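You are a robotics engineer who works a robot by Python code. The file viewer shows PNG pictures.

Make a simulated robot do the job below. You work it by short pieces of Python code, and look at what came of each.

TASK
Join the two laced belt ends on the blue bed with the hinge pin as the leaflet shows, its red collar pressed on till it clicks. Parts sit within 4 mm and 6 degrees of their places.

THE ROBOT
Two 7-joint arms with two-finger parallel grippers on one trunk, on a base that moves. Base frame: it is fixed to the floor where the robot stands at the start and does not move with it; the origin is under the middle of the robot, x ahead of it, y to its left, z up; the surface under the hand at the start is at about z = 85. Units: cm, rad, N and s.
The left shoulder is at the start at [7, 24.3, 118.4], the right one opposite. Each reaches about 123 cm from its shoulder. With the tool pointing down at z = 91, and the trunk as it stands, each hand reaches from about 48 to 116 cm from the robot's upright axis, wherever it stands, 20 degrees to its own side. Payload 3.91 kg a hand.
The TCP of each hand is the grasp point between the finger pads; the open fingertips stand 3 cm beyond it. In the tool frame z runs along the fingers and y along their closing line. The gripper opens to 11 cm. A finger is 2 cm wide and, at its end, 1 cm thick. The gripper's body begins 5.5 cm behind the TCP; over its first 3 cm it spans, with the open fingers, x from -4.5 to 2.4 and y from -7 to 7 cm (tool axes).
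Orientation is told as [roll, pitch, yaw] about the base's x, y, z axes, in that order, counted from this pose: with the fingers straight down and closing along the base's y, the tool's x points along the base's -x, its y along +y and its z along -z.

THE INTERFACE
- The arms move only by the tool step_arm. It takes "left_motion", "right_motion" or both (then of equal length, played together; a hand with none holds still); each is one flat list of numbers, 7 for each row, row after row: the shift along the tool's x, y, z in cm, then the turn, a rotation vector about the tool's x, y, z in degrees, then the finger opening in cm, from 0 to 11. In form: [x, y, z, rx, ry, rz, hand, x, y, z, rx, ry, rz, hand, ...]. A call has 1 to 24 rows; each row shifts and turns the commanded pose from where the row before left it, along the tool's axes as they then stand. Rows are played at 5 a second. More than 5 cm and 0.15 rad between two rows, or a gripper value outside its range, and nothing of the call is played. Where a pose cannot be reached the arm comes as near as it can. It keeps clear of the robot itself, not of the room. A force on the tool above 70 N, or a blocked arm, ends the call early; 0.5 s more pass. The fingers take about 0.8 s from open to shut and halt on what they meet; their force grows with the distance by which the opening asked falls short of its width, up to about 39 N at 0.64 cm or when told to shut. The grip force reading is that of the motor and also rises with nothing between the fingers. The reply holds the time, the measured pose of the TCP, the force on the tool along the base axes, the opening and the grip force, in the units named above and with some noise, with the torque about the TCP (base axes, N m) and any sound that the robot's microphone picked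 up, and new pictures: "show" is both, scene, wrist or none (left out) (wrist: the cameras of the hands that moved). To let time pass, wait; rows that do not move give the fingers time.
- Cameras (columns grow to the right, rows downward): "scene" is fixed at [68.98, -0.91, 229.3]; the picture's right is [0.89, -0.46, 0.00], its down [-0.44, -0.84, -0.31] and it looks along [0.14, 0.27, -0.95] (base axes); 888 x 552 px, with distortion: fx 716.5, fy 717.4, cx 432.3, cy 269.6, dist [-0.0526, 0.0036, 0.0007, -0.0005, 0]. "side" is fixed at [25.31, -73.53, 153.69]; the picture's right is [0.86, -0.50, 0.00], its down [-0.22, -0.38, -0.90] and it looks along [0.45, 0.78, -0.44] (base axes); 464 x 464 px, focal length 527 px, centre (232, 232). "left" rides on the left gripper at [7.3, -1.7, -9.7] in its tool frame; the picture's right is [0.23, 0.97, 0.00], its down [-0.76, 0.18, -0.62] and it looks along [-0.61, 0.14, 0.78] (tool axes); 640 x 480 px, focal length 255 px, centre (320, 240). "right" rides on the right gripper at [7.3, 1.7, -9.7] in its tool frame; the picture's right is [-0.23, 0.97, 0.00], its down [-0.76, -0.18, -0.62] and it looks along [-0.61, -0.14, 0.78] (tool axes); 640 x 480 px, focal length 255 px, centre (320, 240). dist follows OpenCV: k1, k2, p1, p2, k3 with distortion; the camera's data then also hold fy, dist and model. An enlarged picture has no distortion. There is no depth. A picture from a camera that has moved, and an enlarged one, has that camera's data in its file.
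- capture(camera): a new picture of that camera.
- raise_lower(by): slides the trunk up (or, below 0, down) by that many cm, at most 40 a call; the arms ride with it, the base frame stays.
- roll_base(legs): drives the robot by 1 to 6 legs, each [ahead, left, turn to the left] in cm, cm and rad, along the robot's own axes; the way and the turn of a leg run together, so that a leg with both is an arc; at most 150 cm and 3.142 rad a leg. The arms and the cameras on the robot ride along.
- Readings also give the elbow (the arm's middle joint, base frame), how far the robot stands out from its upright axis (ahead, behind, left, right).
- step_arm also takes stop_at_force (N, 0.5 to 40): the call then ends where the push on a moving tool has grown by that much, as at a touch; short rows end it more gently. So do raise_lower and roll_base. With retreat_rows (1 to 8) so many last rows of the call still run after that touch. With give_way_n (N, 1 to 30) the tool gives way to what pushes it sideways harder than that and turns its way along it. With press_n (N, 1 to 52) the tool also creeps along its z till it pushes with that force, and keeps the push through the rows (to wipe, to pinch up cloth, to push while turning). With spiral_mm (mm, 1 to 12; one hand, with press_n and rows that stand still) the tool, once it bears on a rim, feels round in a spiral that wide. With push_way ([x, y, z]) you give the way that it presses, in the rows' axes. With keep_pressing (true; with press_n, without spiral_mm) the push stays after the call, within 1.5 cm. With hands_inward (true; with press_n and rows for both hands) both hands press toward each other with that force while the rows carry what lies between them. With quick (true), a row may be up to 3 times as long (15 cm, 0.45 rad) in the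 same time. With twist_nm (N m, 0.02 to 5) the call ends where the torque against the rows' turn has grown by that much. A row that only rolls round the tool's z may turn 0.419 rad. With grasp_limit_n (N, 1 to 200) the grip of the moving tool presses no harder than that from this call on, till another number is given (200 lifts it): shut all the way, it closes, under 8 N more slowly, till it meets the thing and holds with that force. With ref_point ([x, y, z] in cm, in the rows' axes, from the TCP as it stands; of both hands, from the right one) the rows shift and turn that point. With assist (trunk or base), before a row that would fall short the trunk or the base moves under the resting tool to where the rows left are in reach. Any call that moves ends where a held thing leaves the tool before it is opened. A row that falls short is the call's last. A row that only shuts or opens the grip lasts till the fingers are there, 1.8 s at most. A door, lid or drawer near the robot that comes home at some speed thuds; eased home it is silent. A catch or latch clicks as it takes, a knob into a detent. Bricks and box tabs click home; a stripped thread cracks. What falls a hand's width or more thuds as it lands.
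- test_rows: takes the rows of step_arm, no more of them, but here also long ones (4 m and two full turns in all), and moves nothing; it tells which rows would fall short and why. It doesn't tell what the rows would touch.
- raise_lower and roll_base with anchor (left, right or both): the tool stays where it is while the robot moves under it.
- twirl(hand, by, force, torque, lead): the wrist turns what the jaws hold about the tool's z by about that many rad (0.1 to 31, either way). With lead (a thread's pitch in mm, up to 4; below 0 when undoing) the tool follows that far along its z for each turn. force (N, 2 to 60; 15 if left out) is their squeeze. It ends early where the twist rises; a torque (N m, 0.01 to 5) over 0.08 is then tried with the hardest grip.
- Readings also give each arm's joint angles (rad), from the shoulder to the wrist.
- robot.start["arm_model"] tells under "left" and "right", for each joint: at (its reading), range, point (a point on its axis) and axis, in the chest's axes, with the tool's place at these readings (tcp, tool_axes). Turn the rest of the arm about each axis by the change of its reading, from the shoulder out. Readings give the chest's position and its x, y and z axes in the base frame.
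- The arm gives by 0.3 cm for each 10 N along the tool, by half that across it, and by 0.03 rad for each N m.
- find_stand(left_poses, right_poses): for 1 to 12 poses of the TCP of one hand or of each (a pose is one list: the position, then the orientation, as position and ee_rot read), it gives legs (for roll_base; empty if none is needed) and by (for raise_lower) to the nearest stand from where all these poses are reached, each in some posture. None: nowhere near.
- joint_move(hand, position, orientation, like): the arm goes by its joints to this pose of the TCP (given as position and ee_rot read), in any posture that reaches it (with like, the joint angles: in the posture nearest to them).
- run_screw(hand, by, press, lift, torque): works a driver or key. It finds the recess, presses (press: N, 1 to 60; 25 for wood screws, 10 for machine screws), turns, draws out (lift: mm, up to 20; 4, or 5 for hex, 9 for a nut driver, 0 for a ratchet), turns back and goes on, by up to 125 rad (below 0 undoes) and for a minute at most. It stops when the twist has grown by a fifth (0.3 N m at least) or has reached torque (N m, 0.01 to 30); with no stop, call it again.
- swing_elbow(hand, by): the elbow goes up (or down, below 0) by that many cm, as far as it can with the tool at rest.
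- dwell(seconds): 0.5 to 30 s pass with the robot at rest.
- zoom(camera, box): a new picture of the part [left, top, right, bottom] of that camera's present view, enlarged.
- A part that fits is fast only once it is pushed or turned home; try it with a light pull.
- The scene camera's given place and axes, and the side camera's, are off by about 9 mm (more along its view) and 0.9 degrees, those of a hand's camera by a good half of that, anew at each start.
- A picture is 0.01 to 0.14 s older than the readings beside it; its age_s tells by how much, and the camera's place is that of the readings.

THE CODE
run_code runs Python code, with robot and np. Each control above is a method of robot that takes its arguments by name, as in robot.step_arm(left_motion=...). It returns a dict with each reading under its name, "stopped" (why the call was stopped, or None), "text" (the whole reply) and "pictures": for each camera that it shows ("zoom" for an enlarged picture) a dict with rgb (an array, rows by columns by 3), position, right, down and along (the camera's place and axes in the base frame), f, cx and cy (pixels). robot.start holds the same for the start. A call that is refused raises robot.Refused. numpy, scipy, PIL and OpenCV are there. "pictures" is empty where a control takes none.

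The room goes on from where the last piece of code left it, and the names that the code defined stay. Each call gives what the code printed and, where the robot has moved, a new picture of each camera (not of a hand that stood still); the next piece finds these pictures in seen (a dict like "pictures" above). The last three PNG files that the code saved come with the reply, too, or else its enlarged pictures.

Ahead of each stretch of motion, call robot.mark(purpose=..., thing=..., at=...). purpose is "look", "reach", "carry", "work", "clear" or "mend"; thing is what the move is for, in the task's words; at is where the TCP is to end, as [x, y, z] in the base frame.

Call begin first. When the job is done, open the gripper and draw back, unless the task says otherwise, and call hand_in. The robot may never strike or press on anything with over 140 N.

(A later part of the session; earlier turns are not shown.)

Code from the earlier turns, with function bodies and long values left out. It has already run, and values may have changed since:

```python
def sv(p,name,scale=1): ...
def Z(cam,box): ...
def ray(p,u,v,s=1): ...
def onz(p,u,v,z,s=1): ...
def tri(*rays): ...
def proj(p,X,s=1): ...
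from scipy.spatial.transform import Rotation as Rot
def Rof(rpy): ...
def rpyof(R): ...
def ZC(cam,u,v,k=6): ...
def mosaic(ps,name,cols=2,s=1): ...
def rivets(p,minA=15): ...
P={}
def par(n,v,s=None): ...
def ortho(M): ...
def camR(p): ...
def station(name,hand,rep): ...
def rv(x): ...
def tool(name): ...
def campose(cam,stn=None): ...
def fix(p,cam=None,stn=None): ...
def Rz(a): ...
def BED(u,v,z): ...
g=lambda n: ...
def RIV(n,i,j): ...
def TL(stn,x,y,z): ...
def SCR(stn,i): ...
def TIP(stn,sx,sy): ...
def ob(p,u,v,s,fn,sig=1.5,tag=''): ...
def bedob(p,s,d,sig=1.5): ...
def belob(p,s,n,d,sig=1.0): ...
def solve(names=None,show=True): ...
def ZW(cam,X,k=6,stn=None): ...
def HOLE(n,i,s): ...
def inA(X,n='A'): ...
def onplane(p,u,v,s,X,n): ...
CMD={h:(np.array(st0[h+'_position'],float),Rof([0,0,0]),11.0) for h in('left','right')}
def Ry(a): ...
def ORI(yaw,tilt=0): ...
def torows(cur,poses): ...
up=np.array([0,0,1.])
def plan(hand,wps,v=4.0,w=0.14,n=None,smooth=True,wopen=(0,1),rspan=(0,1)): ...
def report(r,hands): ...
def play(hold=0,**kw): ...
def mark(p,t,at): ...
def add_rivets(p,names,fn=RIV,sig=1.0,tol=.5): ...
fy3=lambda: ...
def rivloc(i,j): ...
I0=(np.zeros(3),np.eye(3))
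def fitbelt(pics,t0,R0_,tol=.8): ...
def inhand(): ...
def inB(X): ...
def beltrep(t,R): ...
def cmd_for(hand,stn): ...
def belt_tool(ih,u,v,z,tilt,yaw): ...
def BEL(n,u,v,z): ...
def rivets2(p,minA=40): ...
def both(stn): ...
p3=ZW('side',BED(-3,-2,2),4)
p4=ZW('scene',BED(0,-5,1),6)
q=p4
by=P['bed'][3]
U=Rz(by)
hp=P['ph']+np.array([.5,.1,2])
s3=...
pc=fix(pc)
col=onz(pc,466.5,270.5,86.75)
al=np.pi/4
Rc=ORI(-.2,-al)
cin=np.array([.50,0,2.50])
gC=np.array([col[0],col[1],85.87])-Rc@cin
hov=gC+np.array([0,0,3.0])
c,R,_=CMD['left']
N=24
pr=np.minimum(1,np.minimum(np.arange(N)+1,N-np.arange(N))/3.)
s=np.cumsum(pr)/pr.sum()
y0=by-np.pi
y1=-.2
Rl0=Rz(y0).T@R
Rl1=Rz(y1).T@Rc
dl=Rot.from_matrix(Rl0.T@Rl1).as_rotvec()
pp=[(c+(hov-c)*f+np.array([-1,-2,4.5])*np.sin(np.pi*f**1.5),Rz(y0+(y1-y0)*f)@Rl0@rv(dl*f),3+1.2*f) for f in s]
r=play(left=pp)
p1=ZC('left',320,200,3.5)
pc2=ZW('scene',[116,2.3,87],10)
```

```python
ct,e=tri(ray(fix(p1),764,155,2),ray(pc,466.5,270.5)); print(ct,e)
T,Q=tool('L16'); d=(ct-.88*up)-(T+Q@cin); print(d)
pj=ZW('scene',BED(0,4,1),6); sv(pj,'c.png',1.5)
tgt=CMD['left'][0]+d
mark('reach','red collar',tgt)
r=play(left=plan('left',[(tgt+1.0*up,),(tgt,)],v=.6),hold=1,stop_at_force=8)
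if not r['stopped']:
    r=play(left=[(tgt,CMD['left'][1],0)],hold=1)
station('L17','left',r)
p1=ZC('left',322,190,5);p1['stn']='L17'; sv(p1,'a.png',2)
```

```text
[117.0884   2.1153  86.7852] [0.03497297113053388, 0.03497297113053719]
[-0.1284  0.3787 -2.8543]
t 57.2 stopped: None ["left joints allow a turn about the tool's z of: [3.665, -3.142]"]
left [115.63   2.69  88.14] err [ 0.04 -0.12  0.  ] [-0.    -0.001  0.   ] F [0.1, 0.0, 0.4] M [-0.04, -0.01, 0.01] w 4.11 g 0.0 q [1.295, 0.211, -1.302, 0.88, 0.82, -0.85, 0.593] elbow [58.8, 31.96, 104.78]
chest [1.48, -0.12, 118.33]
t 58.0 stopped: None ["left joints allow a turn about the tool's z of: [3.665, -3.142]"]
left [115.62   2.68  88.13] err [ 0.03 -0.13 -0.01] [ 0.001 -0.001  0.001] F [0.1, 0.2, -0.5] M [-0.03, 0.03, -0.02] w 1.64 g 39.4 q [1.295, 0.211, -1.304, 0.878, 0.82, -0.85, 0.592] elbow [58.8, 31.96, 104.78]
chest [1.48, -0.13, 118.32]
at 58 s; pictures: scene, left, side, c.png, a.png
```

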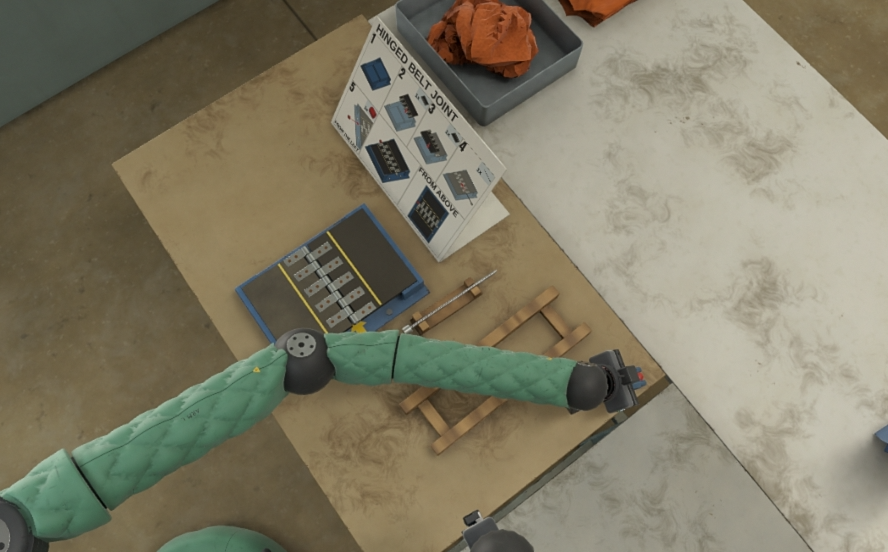

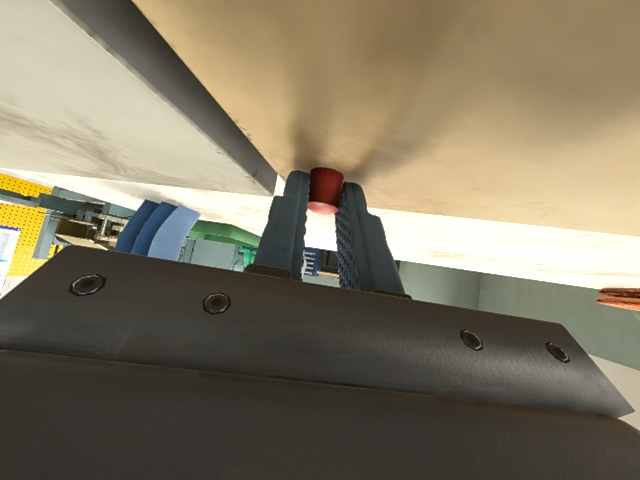

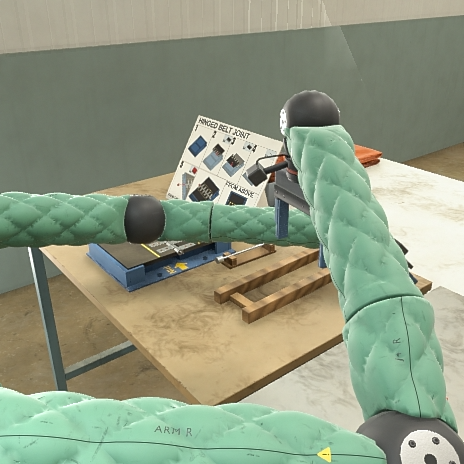

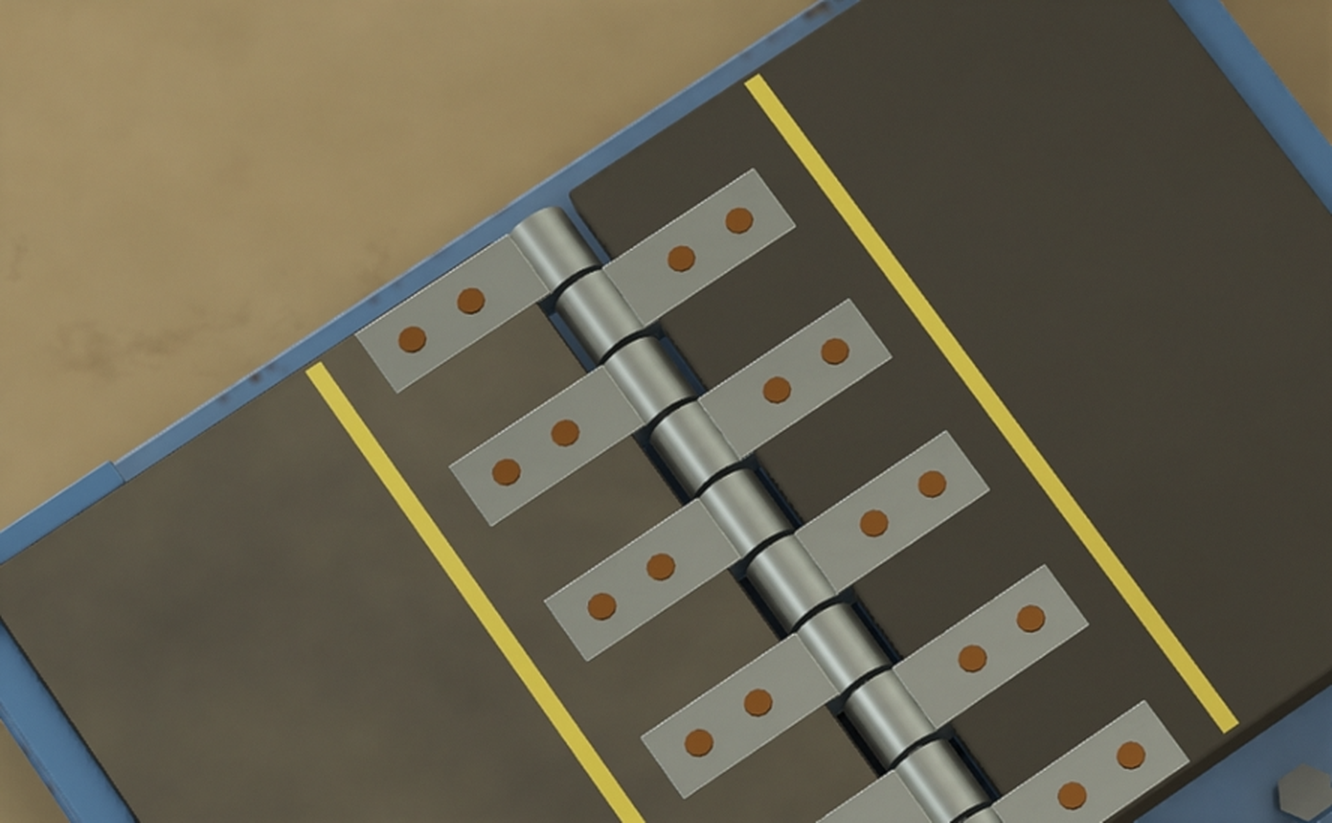

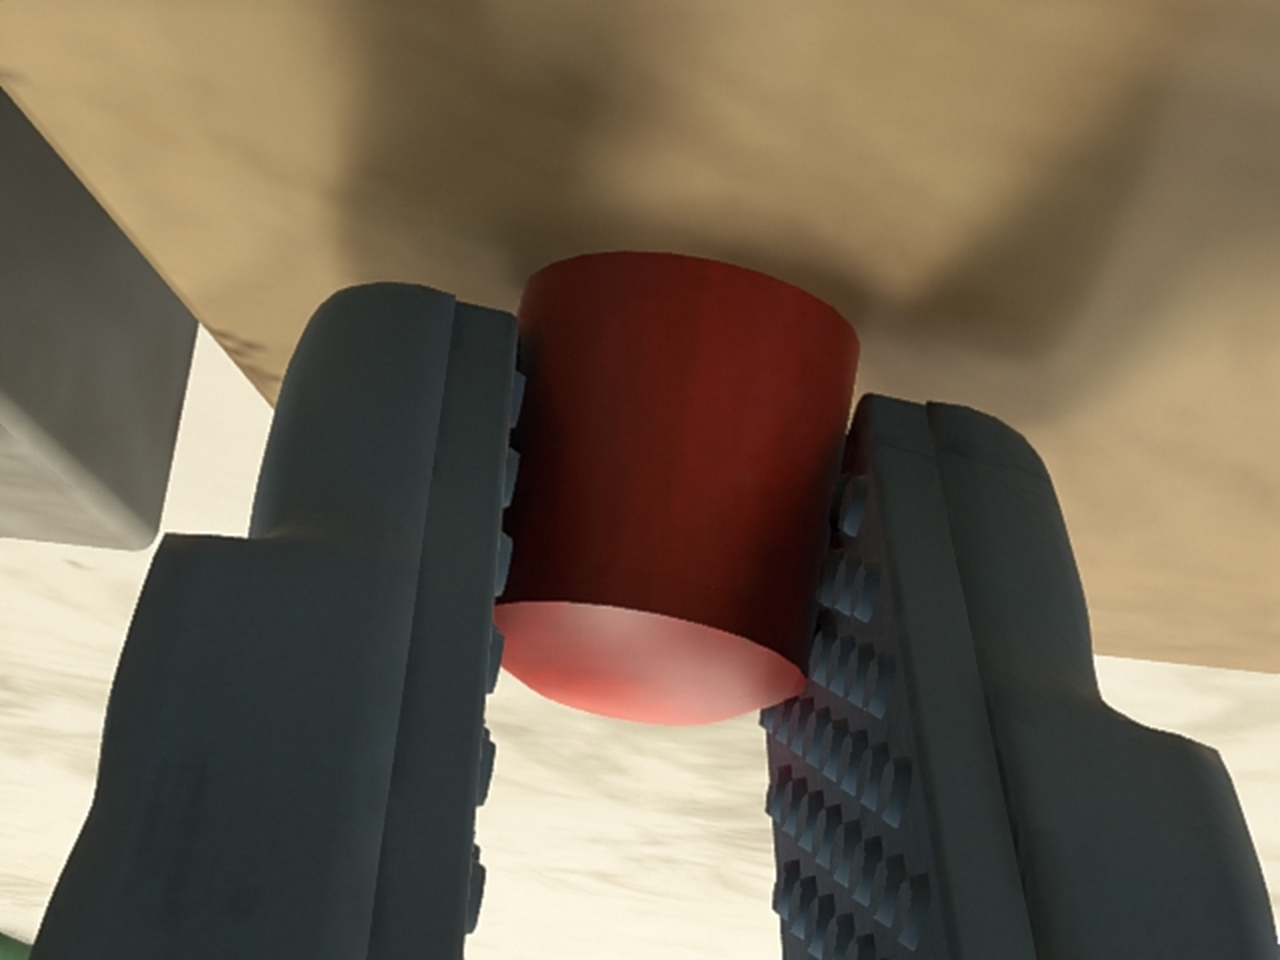

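```python
T,Q=tool('L17'); cface=Q.T@(np.array([ct[0],ct[1],ct[2]-1.8])-T); cax=Q.T@(-up); print(cface,cax); cface[1]=0.0
pcol0=p1
Rw=ORI(by+np.pi/2,np.pi/4)
wait=BED(0,14.0,.63)-Rw@cface
c,R,_=CMD['left']
mark('carry','red collar',wait)
wps=[(c+np.array([-1,.5,5.]),ORI(-.15,-.76)),(np.array([84,26,100.]),ORI(.75,-.05)),(wait+np.array([1,-5,6.]),ORI(by+np.pi/2-.05,.75)),(wait,Rw)]
pp=plan('left',wps,v=4.5,w=.14); print(len(pp))
print(robot.test_rows(left_motion=torows(CMD['left'],pp[:24]))['text'])
if len(pp)<=24:
    r=play(left=pp); station('L18','left',r)
    p1=ZC('left',322,190,5);p1['stn']='L18'; sv(p1,'a.png',2)
    p3=ZW('side',BED(0,12,1),10); sv(p3,'b.png',2)
    ps=ZW('scene',[91,33.5,87.7],6); sv(ps,'c.png',1.5); print(proj(ps,[P['ph'],P['pt']],1.5))
```

```text
[ 1.1287 -0.265   3.3197] [ 0.7075 -0.0007  0.7067]
23
every row is in reach
t 63.0 stopped: None ["left joints allow a turn about the tool's z of: [4.712, -1.396]"]
left [67.85 65.05 91.2 ] err [-0.08  0.26 -0.03] [ 0.     0.001 -0.005] F [0.4, 0.0, 0.2] M [0.02, 0.0, 0.02] w 1.64 g 39.0 q [0.639, 1.422, -0.757, 1.532, 2.244, -1.337, 1.63] elbow [15.75, 77.51, 111.83]
chest [1.09, 0.35, 118.37]
[[ 243.285   681.6641]
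 [1080.925   126.2094]]
at 63 s; pictures: scene, left, side, a.png, b.png, c.png
```

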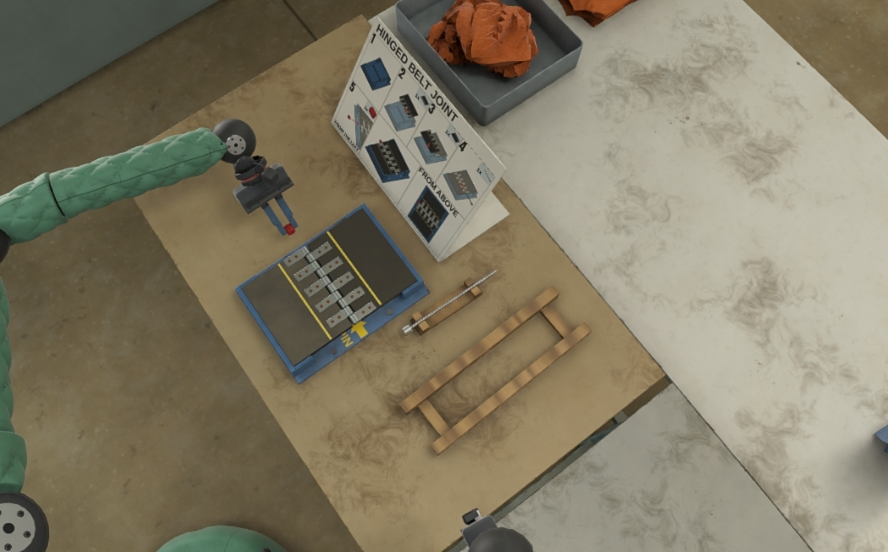

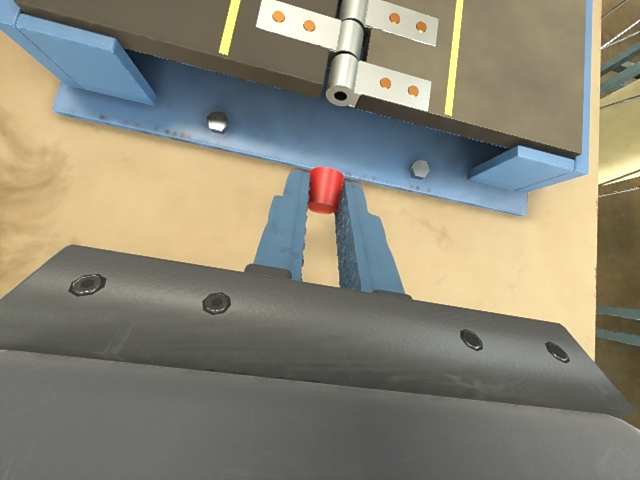

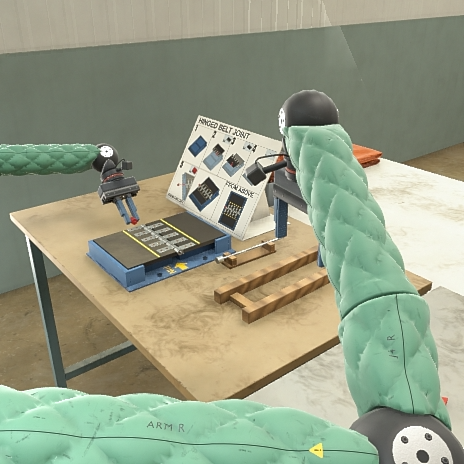

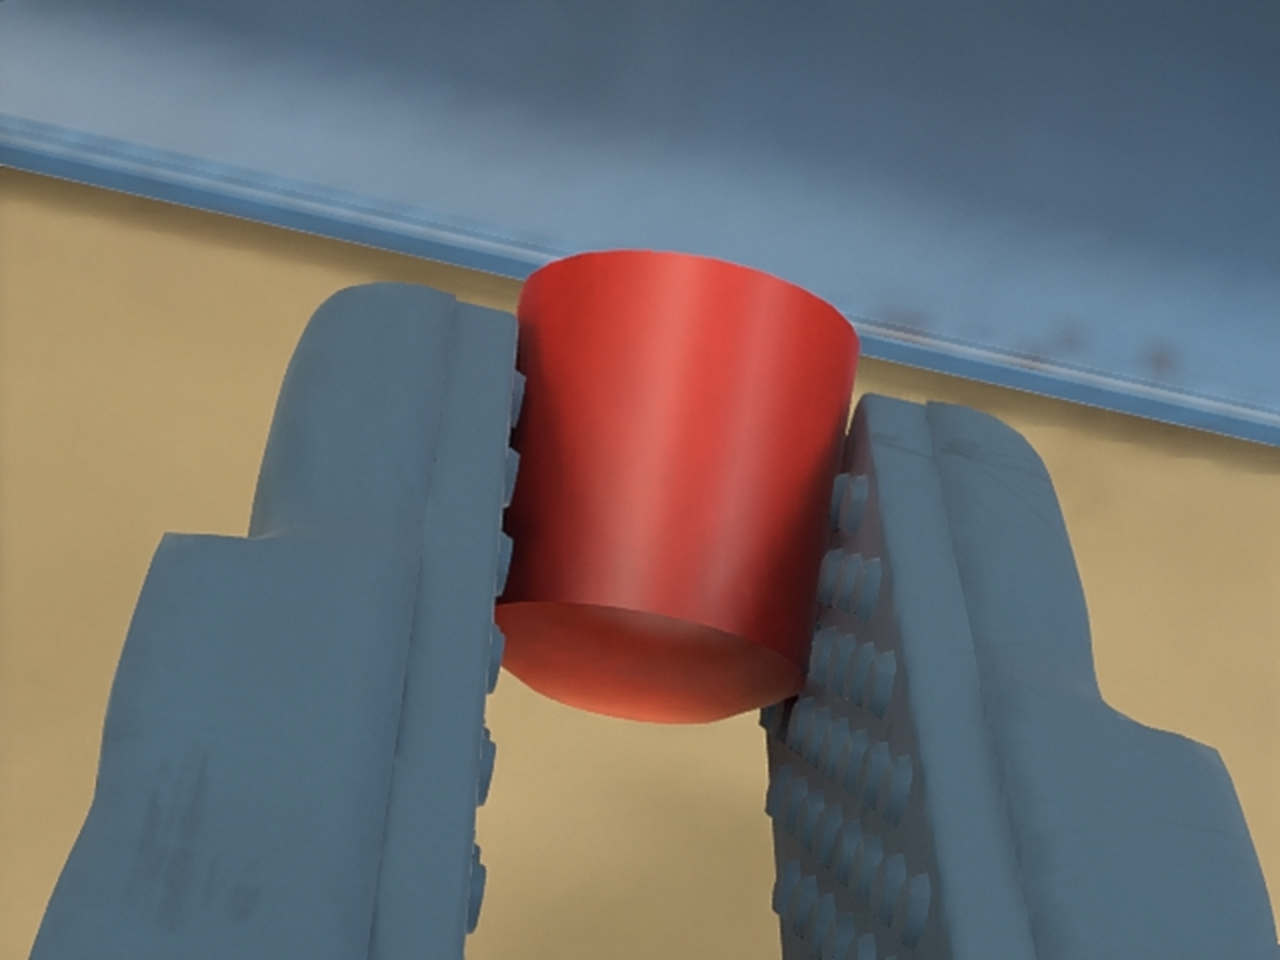

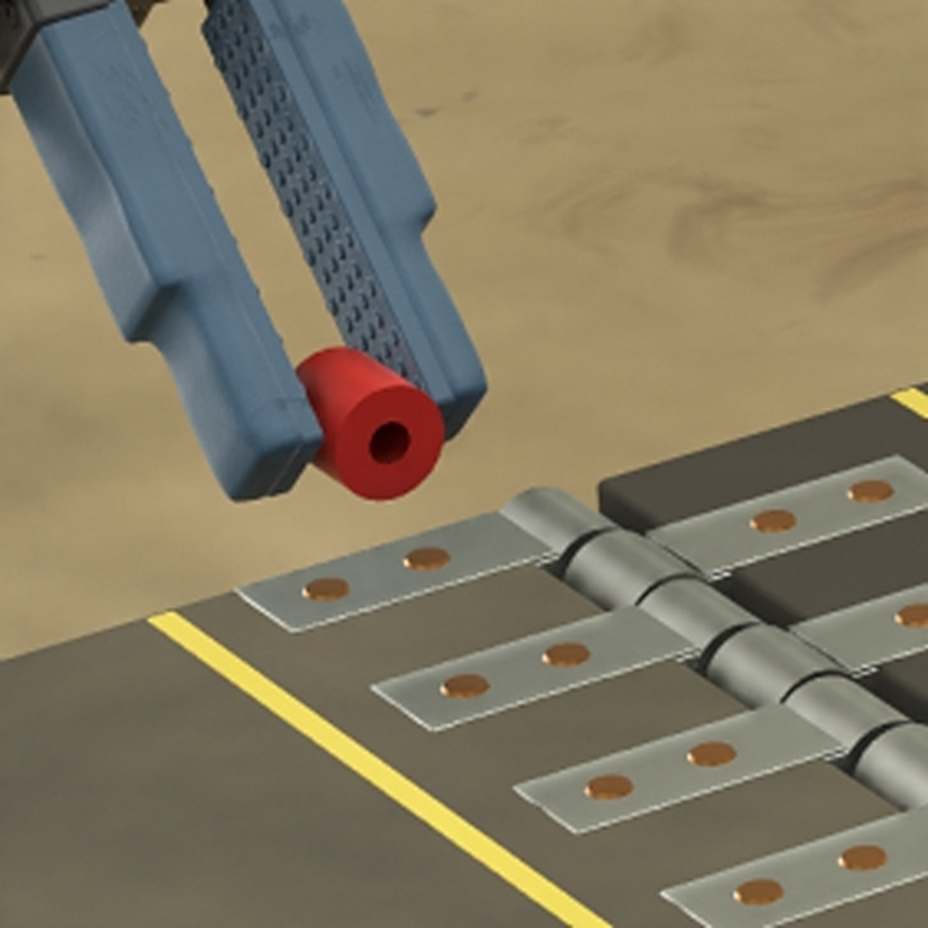

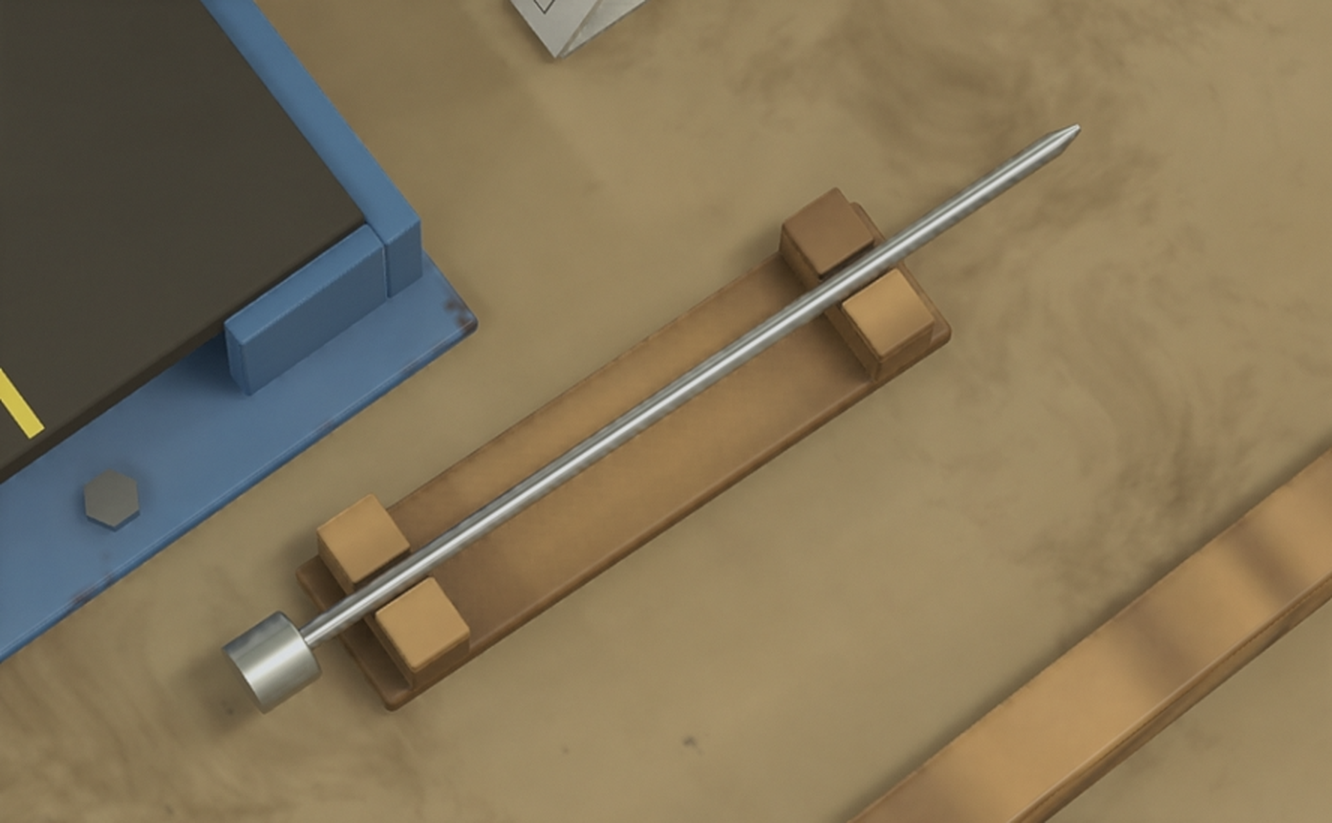

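```python
pcs=p3
dp=P['pt']-P['ph']; pyaw=np.arctan2(dp[1],dp[0]); ep=np.array([np.cos(pyaw),np.sin(pyaw),0])
gP=P['ph']+.45*ep+1.9*up; hov=gP+3.3*up
c,R,_=CMD['right']; N=24
pr=np.minimum(1,np.minimum(np.arange(N)+1,N-np.arange(N))/3.); s=np.cumsum(pr)/pr.sum()
pp=[(c+(hov-c)*f+np.array([0,0,2.5])*np.sin(np.pi*f**2),ORI((pyaw-np.pi)*f),11-7*min(1,f*1.3)) for f in s]
mark('reach','hinge pin',gP)
r=play(right=pp); station('R1','right',r)
p1=ZC('right',320,150,1.6);p1['stn']='R1'; sv(p1,'a.png',2)
p3=ZW('side',TL('R1',0,0,1),6); sv(p3,'b.png',2)
print(proj(fix(p1),[P['ph'],P['ph']+1.6*ep,BED(g('bu'),-g('bv'),g('zb')),HOLE('A2',0,-1)],2))
```

```text
t 68.9 stopped: None ["right joints allow a turn about the tool's z of: [1.92, -4.014]"]
right [79.87 32.27 92.78] err [-0.17 -0.1  -0.13] [-0.003  0.002 -0.003] F [0.1, 0.4, 0.2] M [-0.02, 0.01, -0.04] w 3.99 g 0.0 q [1.48, -0.105, -1.55, 1.157, -1.67, 1.559, 1.147] elbow [60.15, -14.68, 113.45]
chest [1.09, 0.78, 118.34]
[[657.5667 618.3423]
 [638.8505 545.2803]
 [411.811  636.6466]
 [462.7699 956.3339]]
at 69 s; pictures: scene, right, side, a.png, b.png
```

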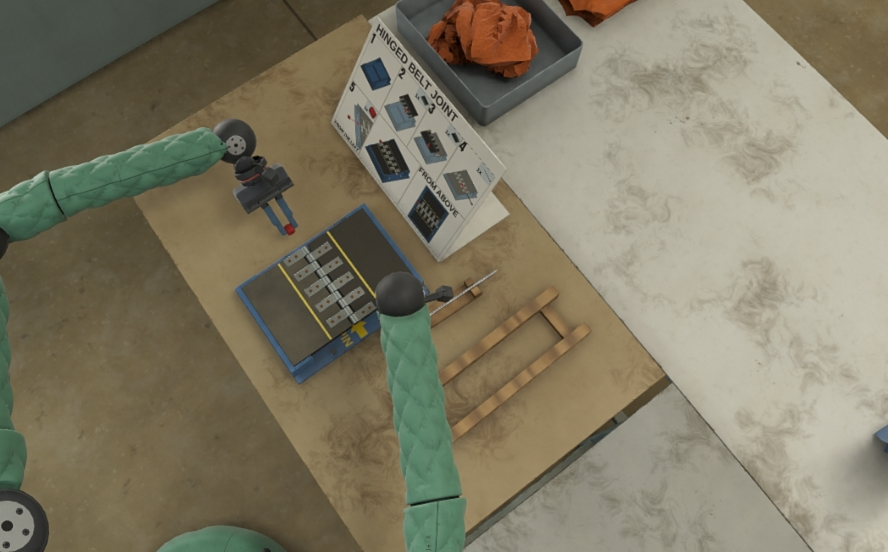

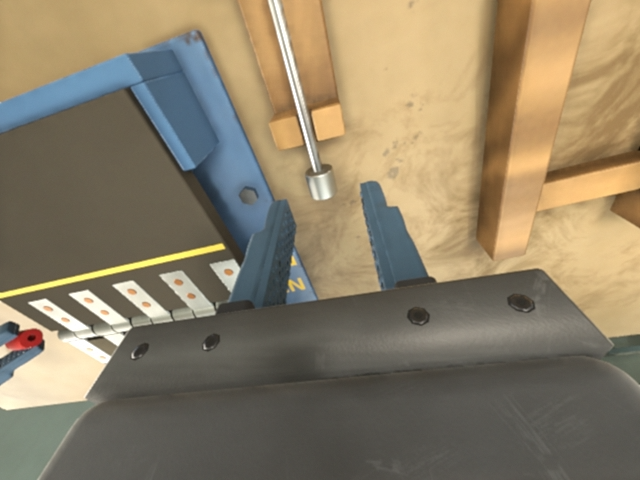

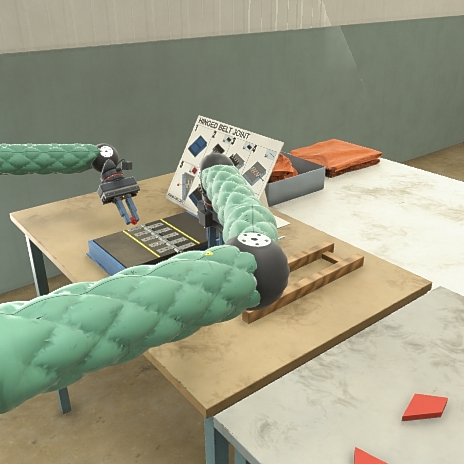

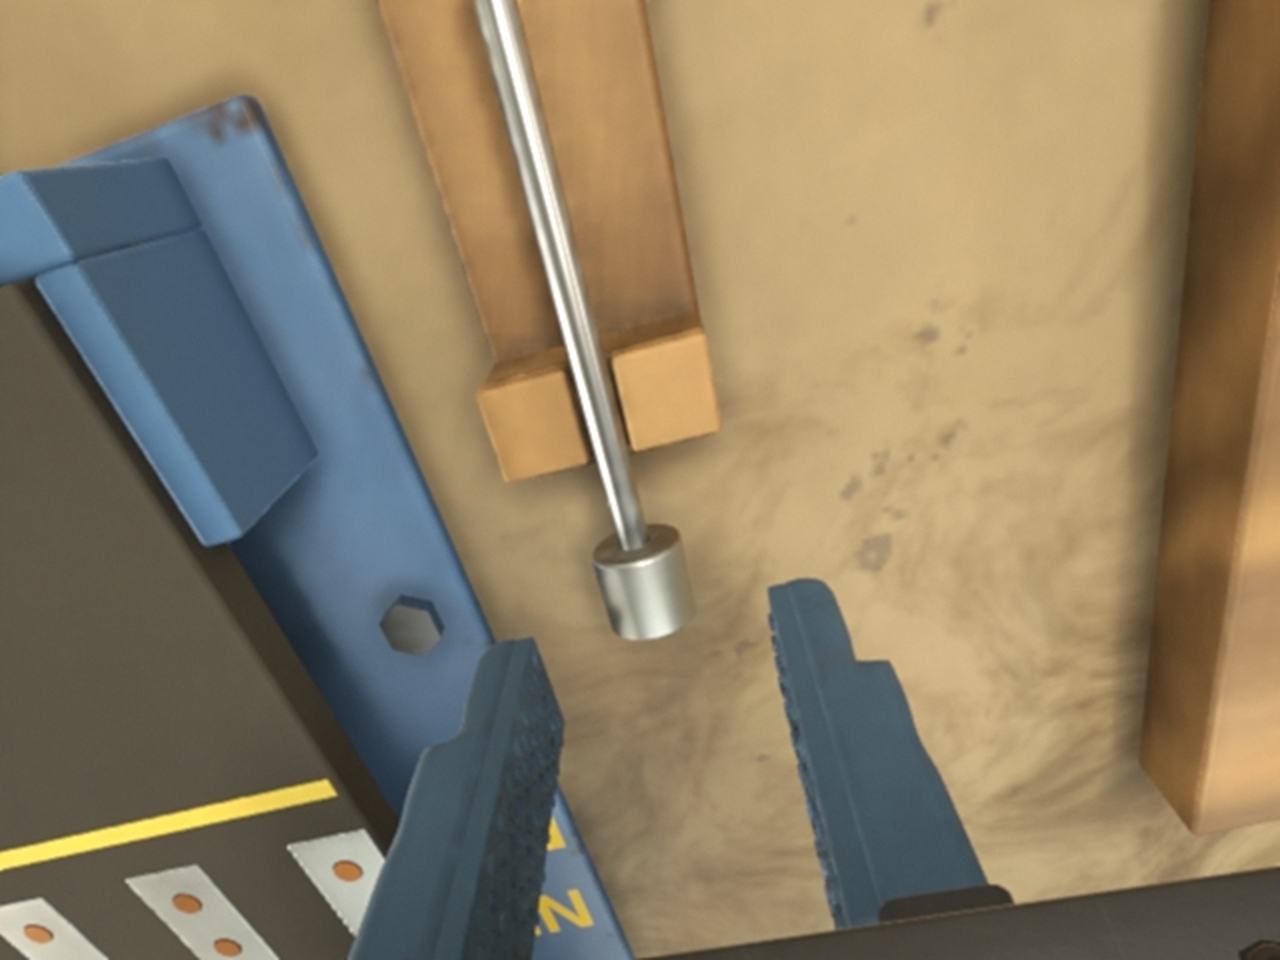

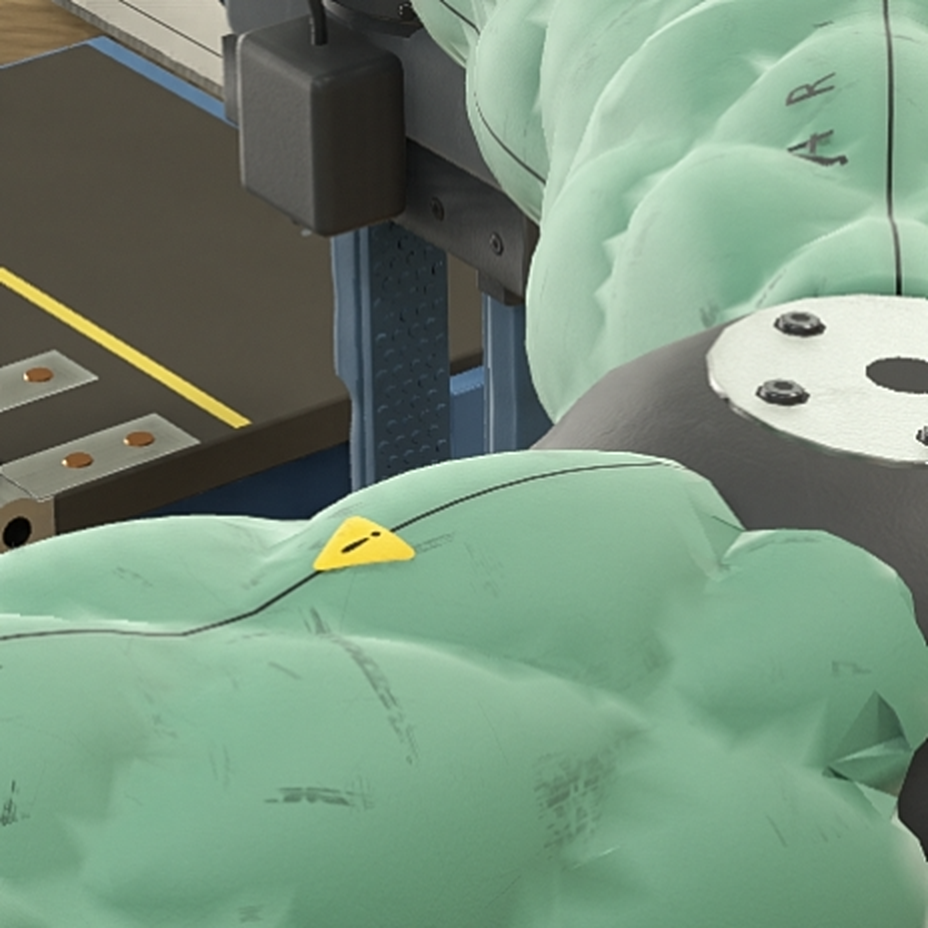

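```python
def addriv(p,sig=1.0,tol=.45,names=('A2','B3')):
    q=fix(p);k=0
    for x in rivets2(p):
        o,d=ray(q,*x); dd,n,i,j=min((np.linalg.norm(np.cross(RIV(n,i,j)-o,d)),n,i,j) for n in names for i in range(5) for j in (0,1))
        if dd<tol: ob(p,*x,1,lambda n=n,i=i,j=j:RIV(n,i,j),sig,n);k+=1
    print('rivets',k)
p=ZC('right',140,300,2.8);p['stn']='R1';addriv(p); addriv(pj,.8)
p=ZC('left',345,75,3.2);p['stn']='L18';addriv(p)
bedob(p1,2,{('bolt',1,-1):(409.5,631),('wo',1,-1):(22,171),('go',1,-1):(240,538),('gi',1,-1):(202,546)},1.0)
ob(p1,637,546,2,lambda:P['ph']+1.6*ep,1.0,'head front')
solve(show=['s_R1','s_L18','c_right','bed','A2','B3','ph','pt'])
by=P['bed'][3];U=Rz(by)
T,Q=tool('R1'); gP=P['ph']+.45*ep+1.85*up; d=gP-T; print(d,Rot.from_matrix(Q@ORI(pyaw-np.pi).T).as_rotvec())
tgt,Rt=cmd_for('right','R1')(gP,ORI(pyaw-np.pi))
if np.linalg.norm(d[:2])<.6:
    mark('reach','hinge pin',tgt)
    r=play(right=plan('right',[(tgt,Rt,3.2)],v=1.0)+[(tgt,Rt,3.2),(tgt,Rt,0)],hold=1); station('R2','right',r)
    p1=ZC('right',310,120,2);p1['stn']='R2'; sv(p1,'a.png',2); ppin0=p1
    ps=ZW('scene',[95,33.5,87.7],8); sv(ps,'c.png'); print(proj(ps,[P['pt']]))
```

```text
rivets 11
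rivets 18
rivets 6
rms 0.5512038530654517
c_right [-0.1879 -0.0908 -0.1741 -0.0007 -0.0138 -0.0007] +- [0.0156 0.0367 0.0556 0.0015 0.0013 0.0012]
bed [70.4486 47.8514 88.9891  0.1483] +- [0.0361 0.0404 0.0678 0.0011]
ph [79.5856 32.3281 87.6692] +- [0.0361 0.0371 0.0695]
pt [102.9     35.0774  87.6042] +- [0.0587 0.0487 0.0747]
A2 [71.5048 47.959  90.0936  0.1481] +- [0.0478 0.0481 0.0747 0.0012]
B3 [69.4347 47.6509 90.091  -2.9933] +- [0.0485 0.0484 0.0757 0.0014]
s_L18 [ 0.0283 -0.0261  0.0509  0.0002  0.0001 -0.0002] +- [0.0448 0.0577 0.0496 0.0019 0.0018 0.0016]
s_R1 [-0.0193 -0.0472  0.1105  0.0014 -0.0011 -0.0001] +- [0.0446 0.0383 0.0486 0.0015 0.0019 0.0014]
bad left L0 ('bmb', 1, -1) [-2.6132  0.891 ]
bad side None ('aw', -1, 0) [0.0944 2.5968]
bad side None hole [0.2109 3.7599]
[ 0.1818  0.1579 -3.3712] [-0.0019  0.0029 -0.0026]
t 71.0 stopped: None ["right joints allow a turn about the tool's z of: [1.92, -4.014]"]
right [80.03 32.31 89.3 ] err [-0.19 -0.22 -0.24] [-0.004  0.005 -0.007] F [-1.2, -0.6, 0.4] M [0.04, -0.06, 0.0] w 1.65 g 39.1 q [1.449, -0.11, -1.573, 1.14, -1.689, 1.525, 1.138] elbow [59.65, -14.5, 111.81]
chest [1.08, 0.78, 118.34]
[[680.8611  88.4198]]
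at 71 s; pictures: scene, right, side, a.png, c.png
```

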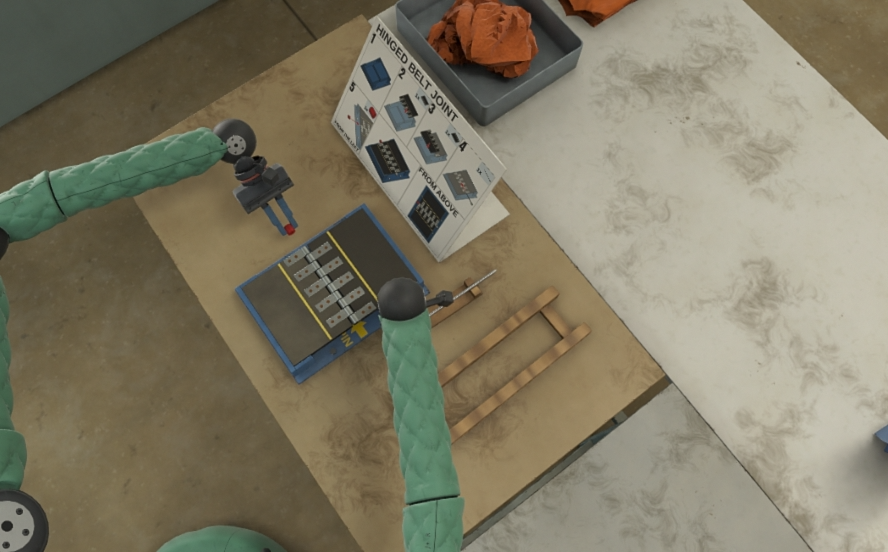

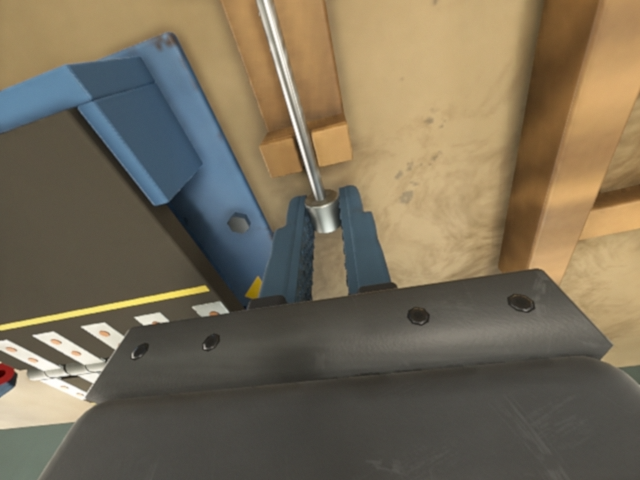

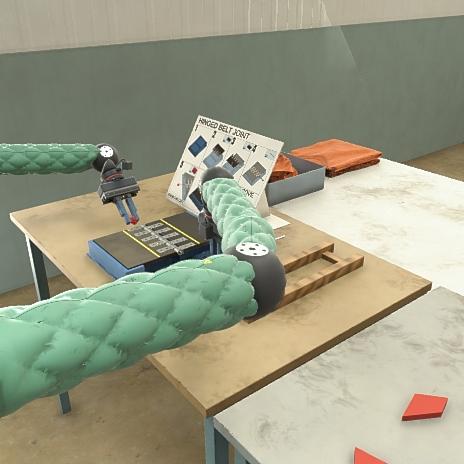

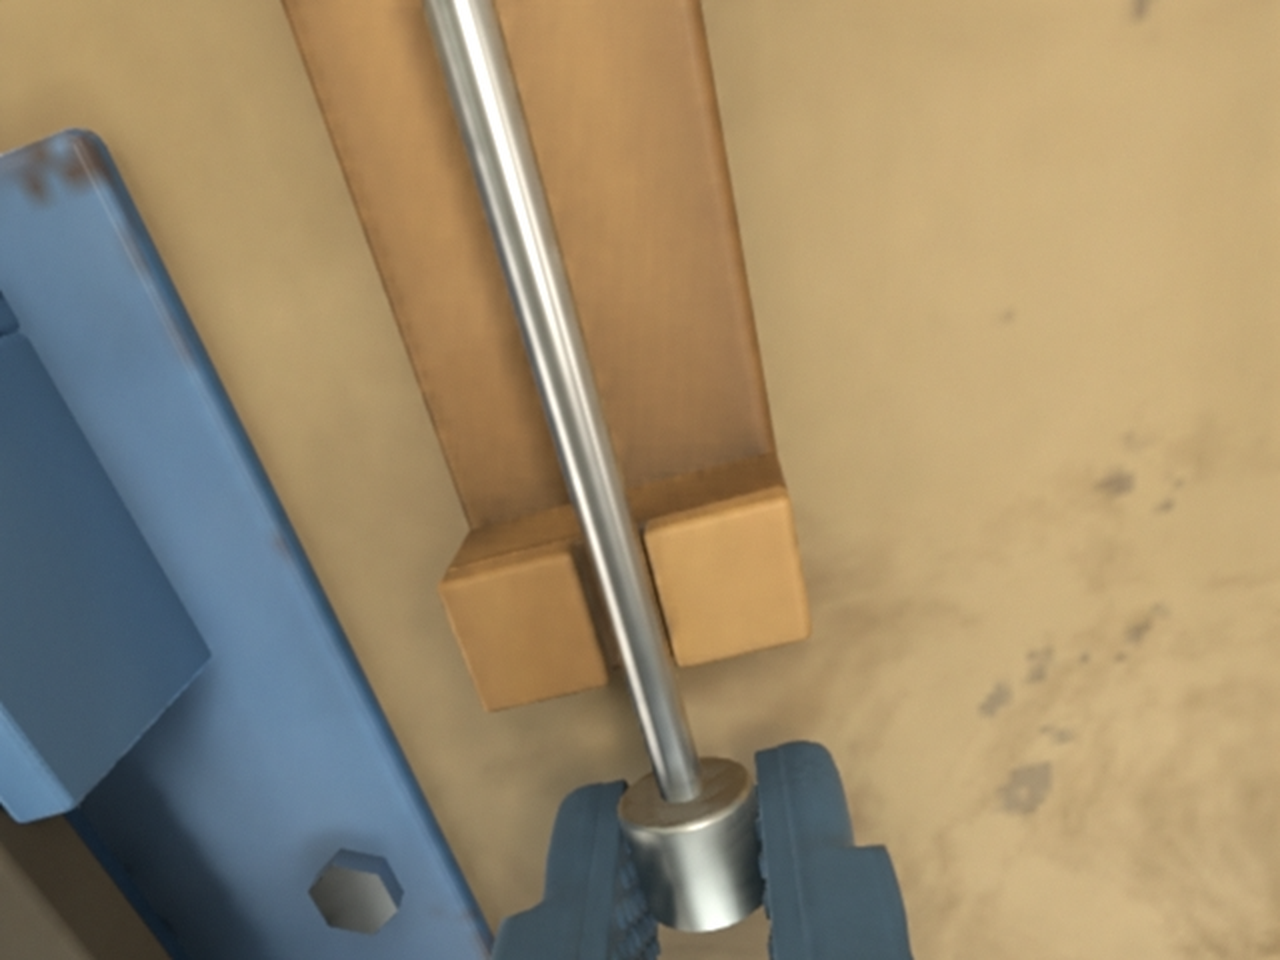

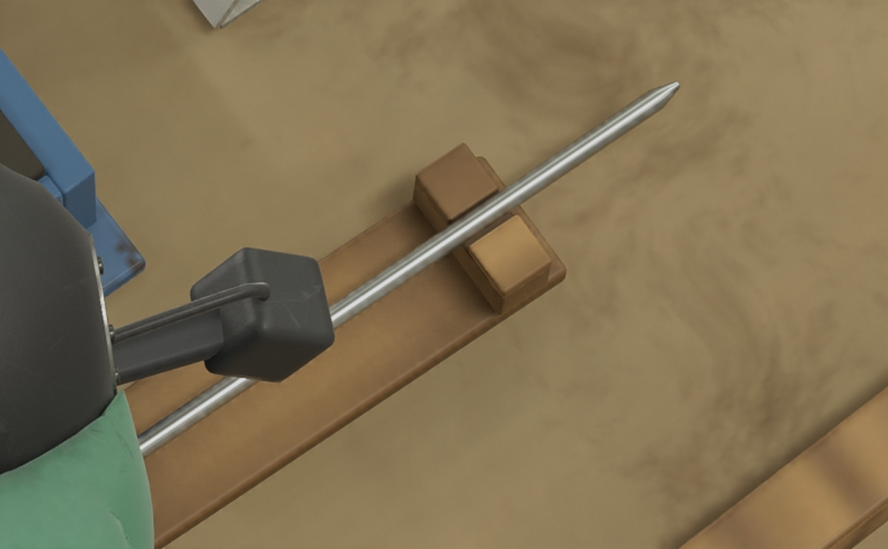

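```python
q=fix(p1,stn=I0); hf=onplane(q,686,794,2,np.zeros(3),np.array([0,1,0.])); print('head front in tool',hf)
axz=(P['A2'][2]+P['B3'][2])/2+g('kz'); print(axz)
c,R,_=CMD['right']; off=c-tool('R2')[0]-.1*up
pre=BED(0,-9.97-1.5-21.82-hf[0],0); pre[2]=axz+1.75+.4; pre=pre+off
mark('carry','hinge pin',pre)
pp=plan('right',[(c+2.6*up,)],v=1.2,n=3)
N=16; pr=np.minimum(1,np.minimum(np.arange(N)+1,N-np.arange(N))/3.); s=np.cumsum(pr)/pr.sum()
a0=pyaw;a1=by+np.pi/2;c1=c+2.6*up; Rl0=Rz(a0-np.pi).T@R
for f in s:
    a=a0+(a1-a0)*f; k=np.sin(f*np.pi/2)
    pp.append((np.array([c1[0]+(pre[0]-c1[0])*f,c1[1]+(pre[1]-c1[1])*k,c1[2]+(pre[2]-c1[2])*f+2.2*np.sin(np.pi*f)**.7]),Rz(a-np.pi)@Rl0,0))
r=play(right=pp,hold=1); station('R3','right',r)
p1=ZC('right',310,120,2);p1['stn']='R3'; sv(p1,'a.png',2)
ps=ZW('scene',BED(0,-15,.6),8); sv(ps,'b.png',1.5)
p3=ZW('side',BED(0,-13,.6),8); sv(p3,'c.png',2)
```

```text
head front in tool [ 1.1874 -0.      1.8346]
89.63208884109882
t 75.5 stopped: None ["right joints allow a turn about the tool's z of: [3.316, -2.618]"]
right [75.59 13.62 91.86] err [-0.14 -0.35 -0.06] [-0.004  0.004 -0.001] F [0.0, -0.2, 0.0] M [-0.06, -0.05, 0.0] w 1.65 g 38.8 q [1.491, 0.262, -1.593, 1.609, -1.653, 1.525, -0.372] elbow [60.06, -34.93, 113.72]
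chest [1.0, 0.65, 118.39]
at 75 s; pictures: scene, right, side, a.png, b.png, c.png
```

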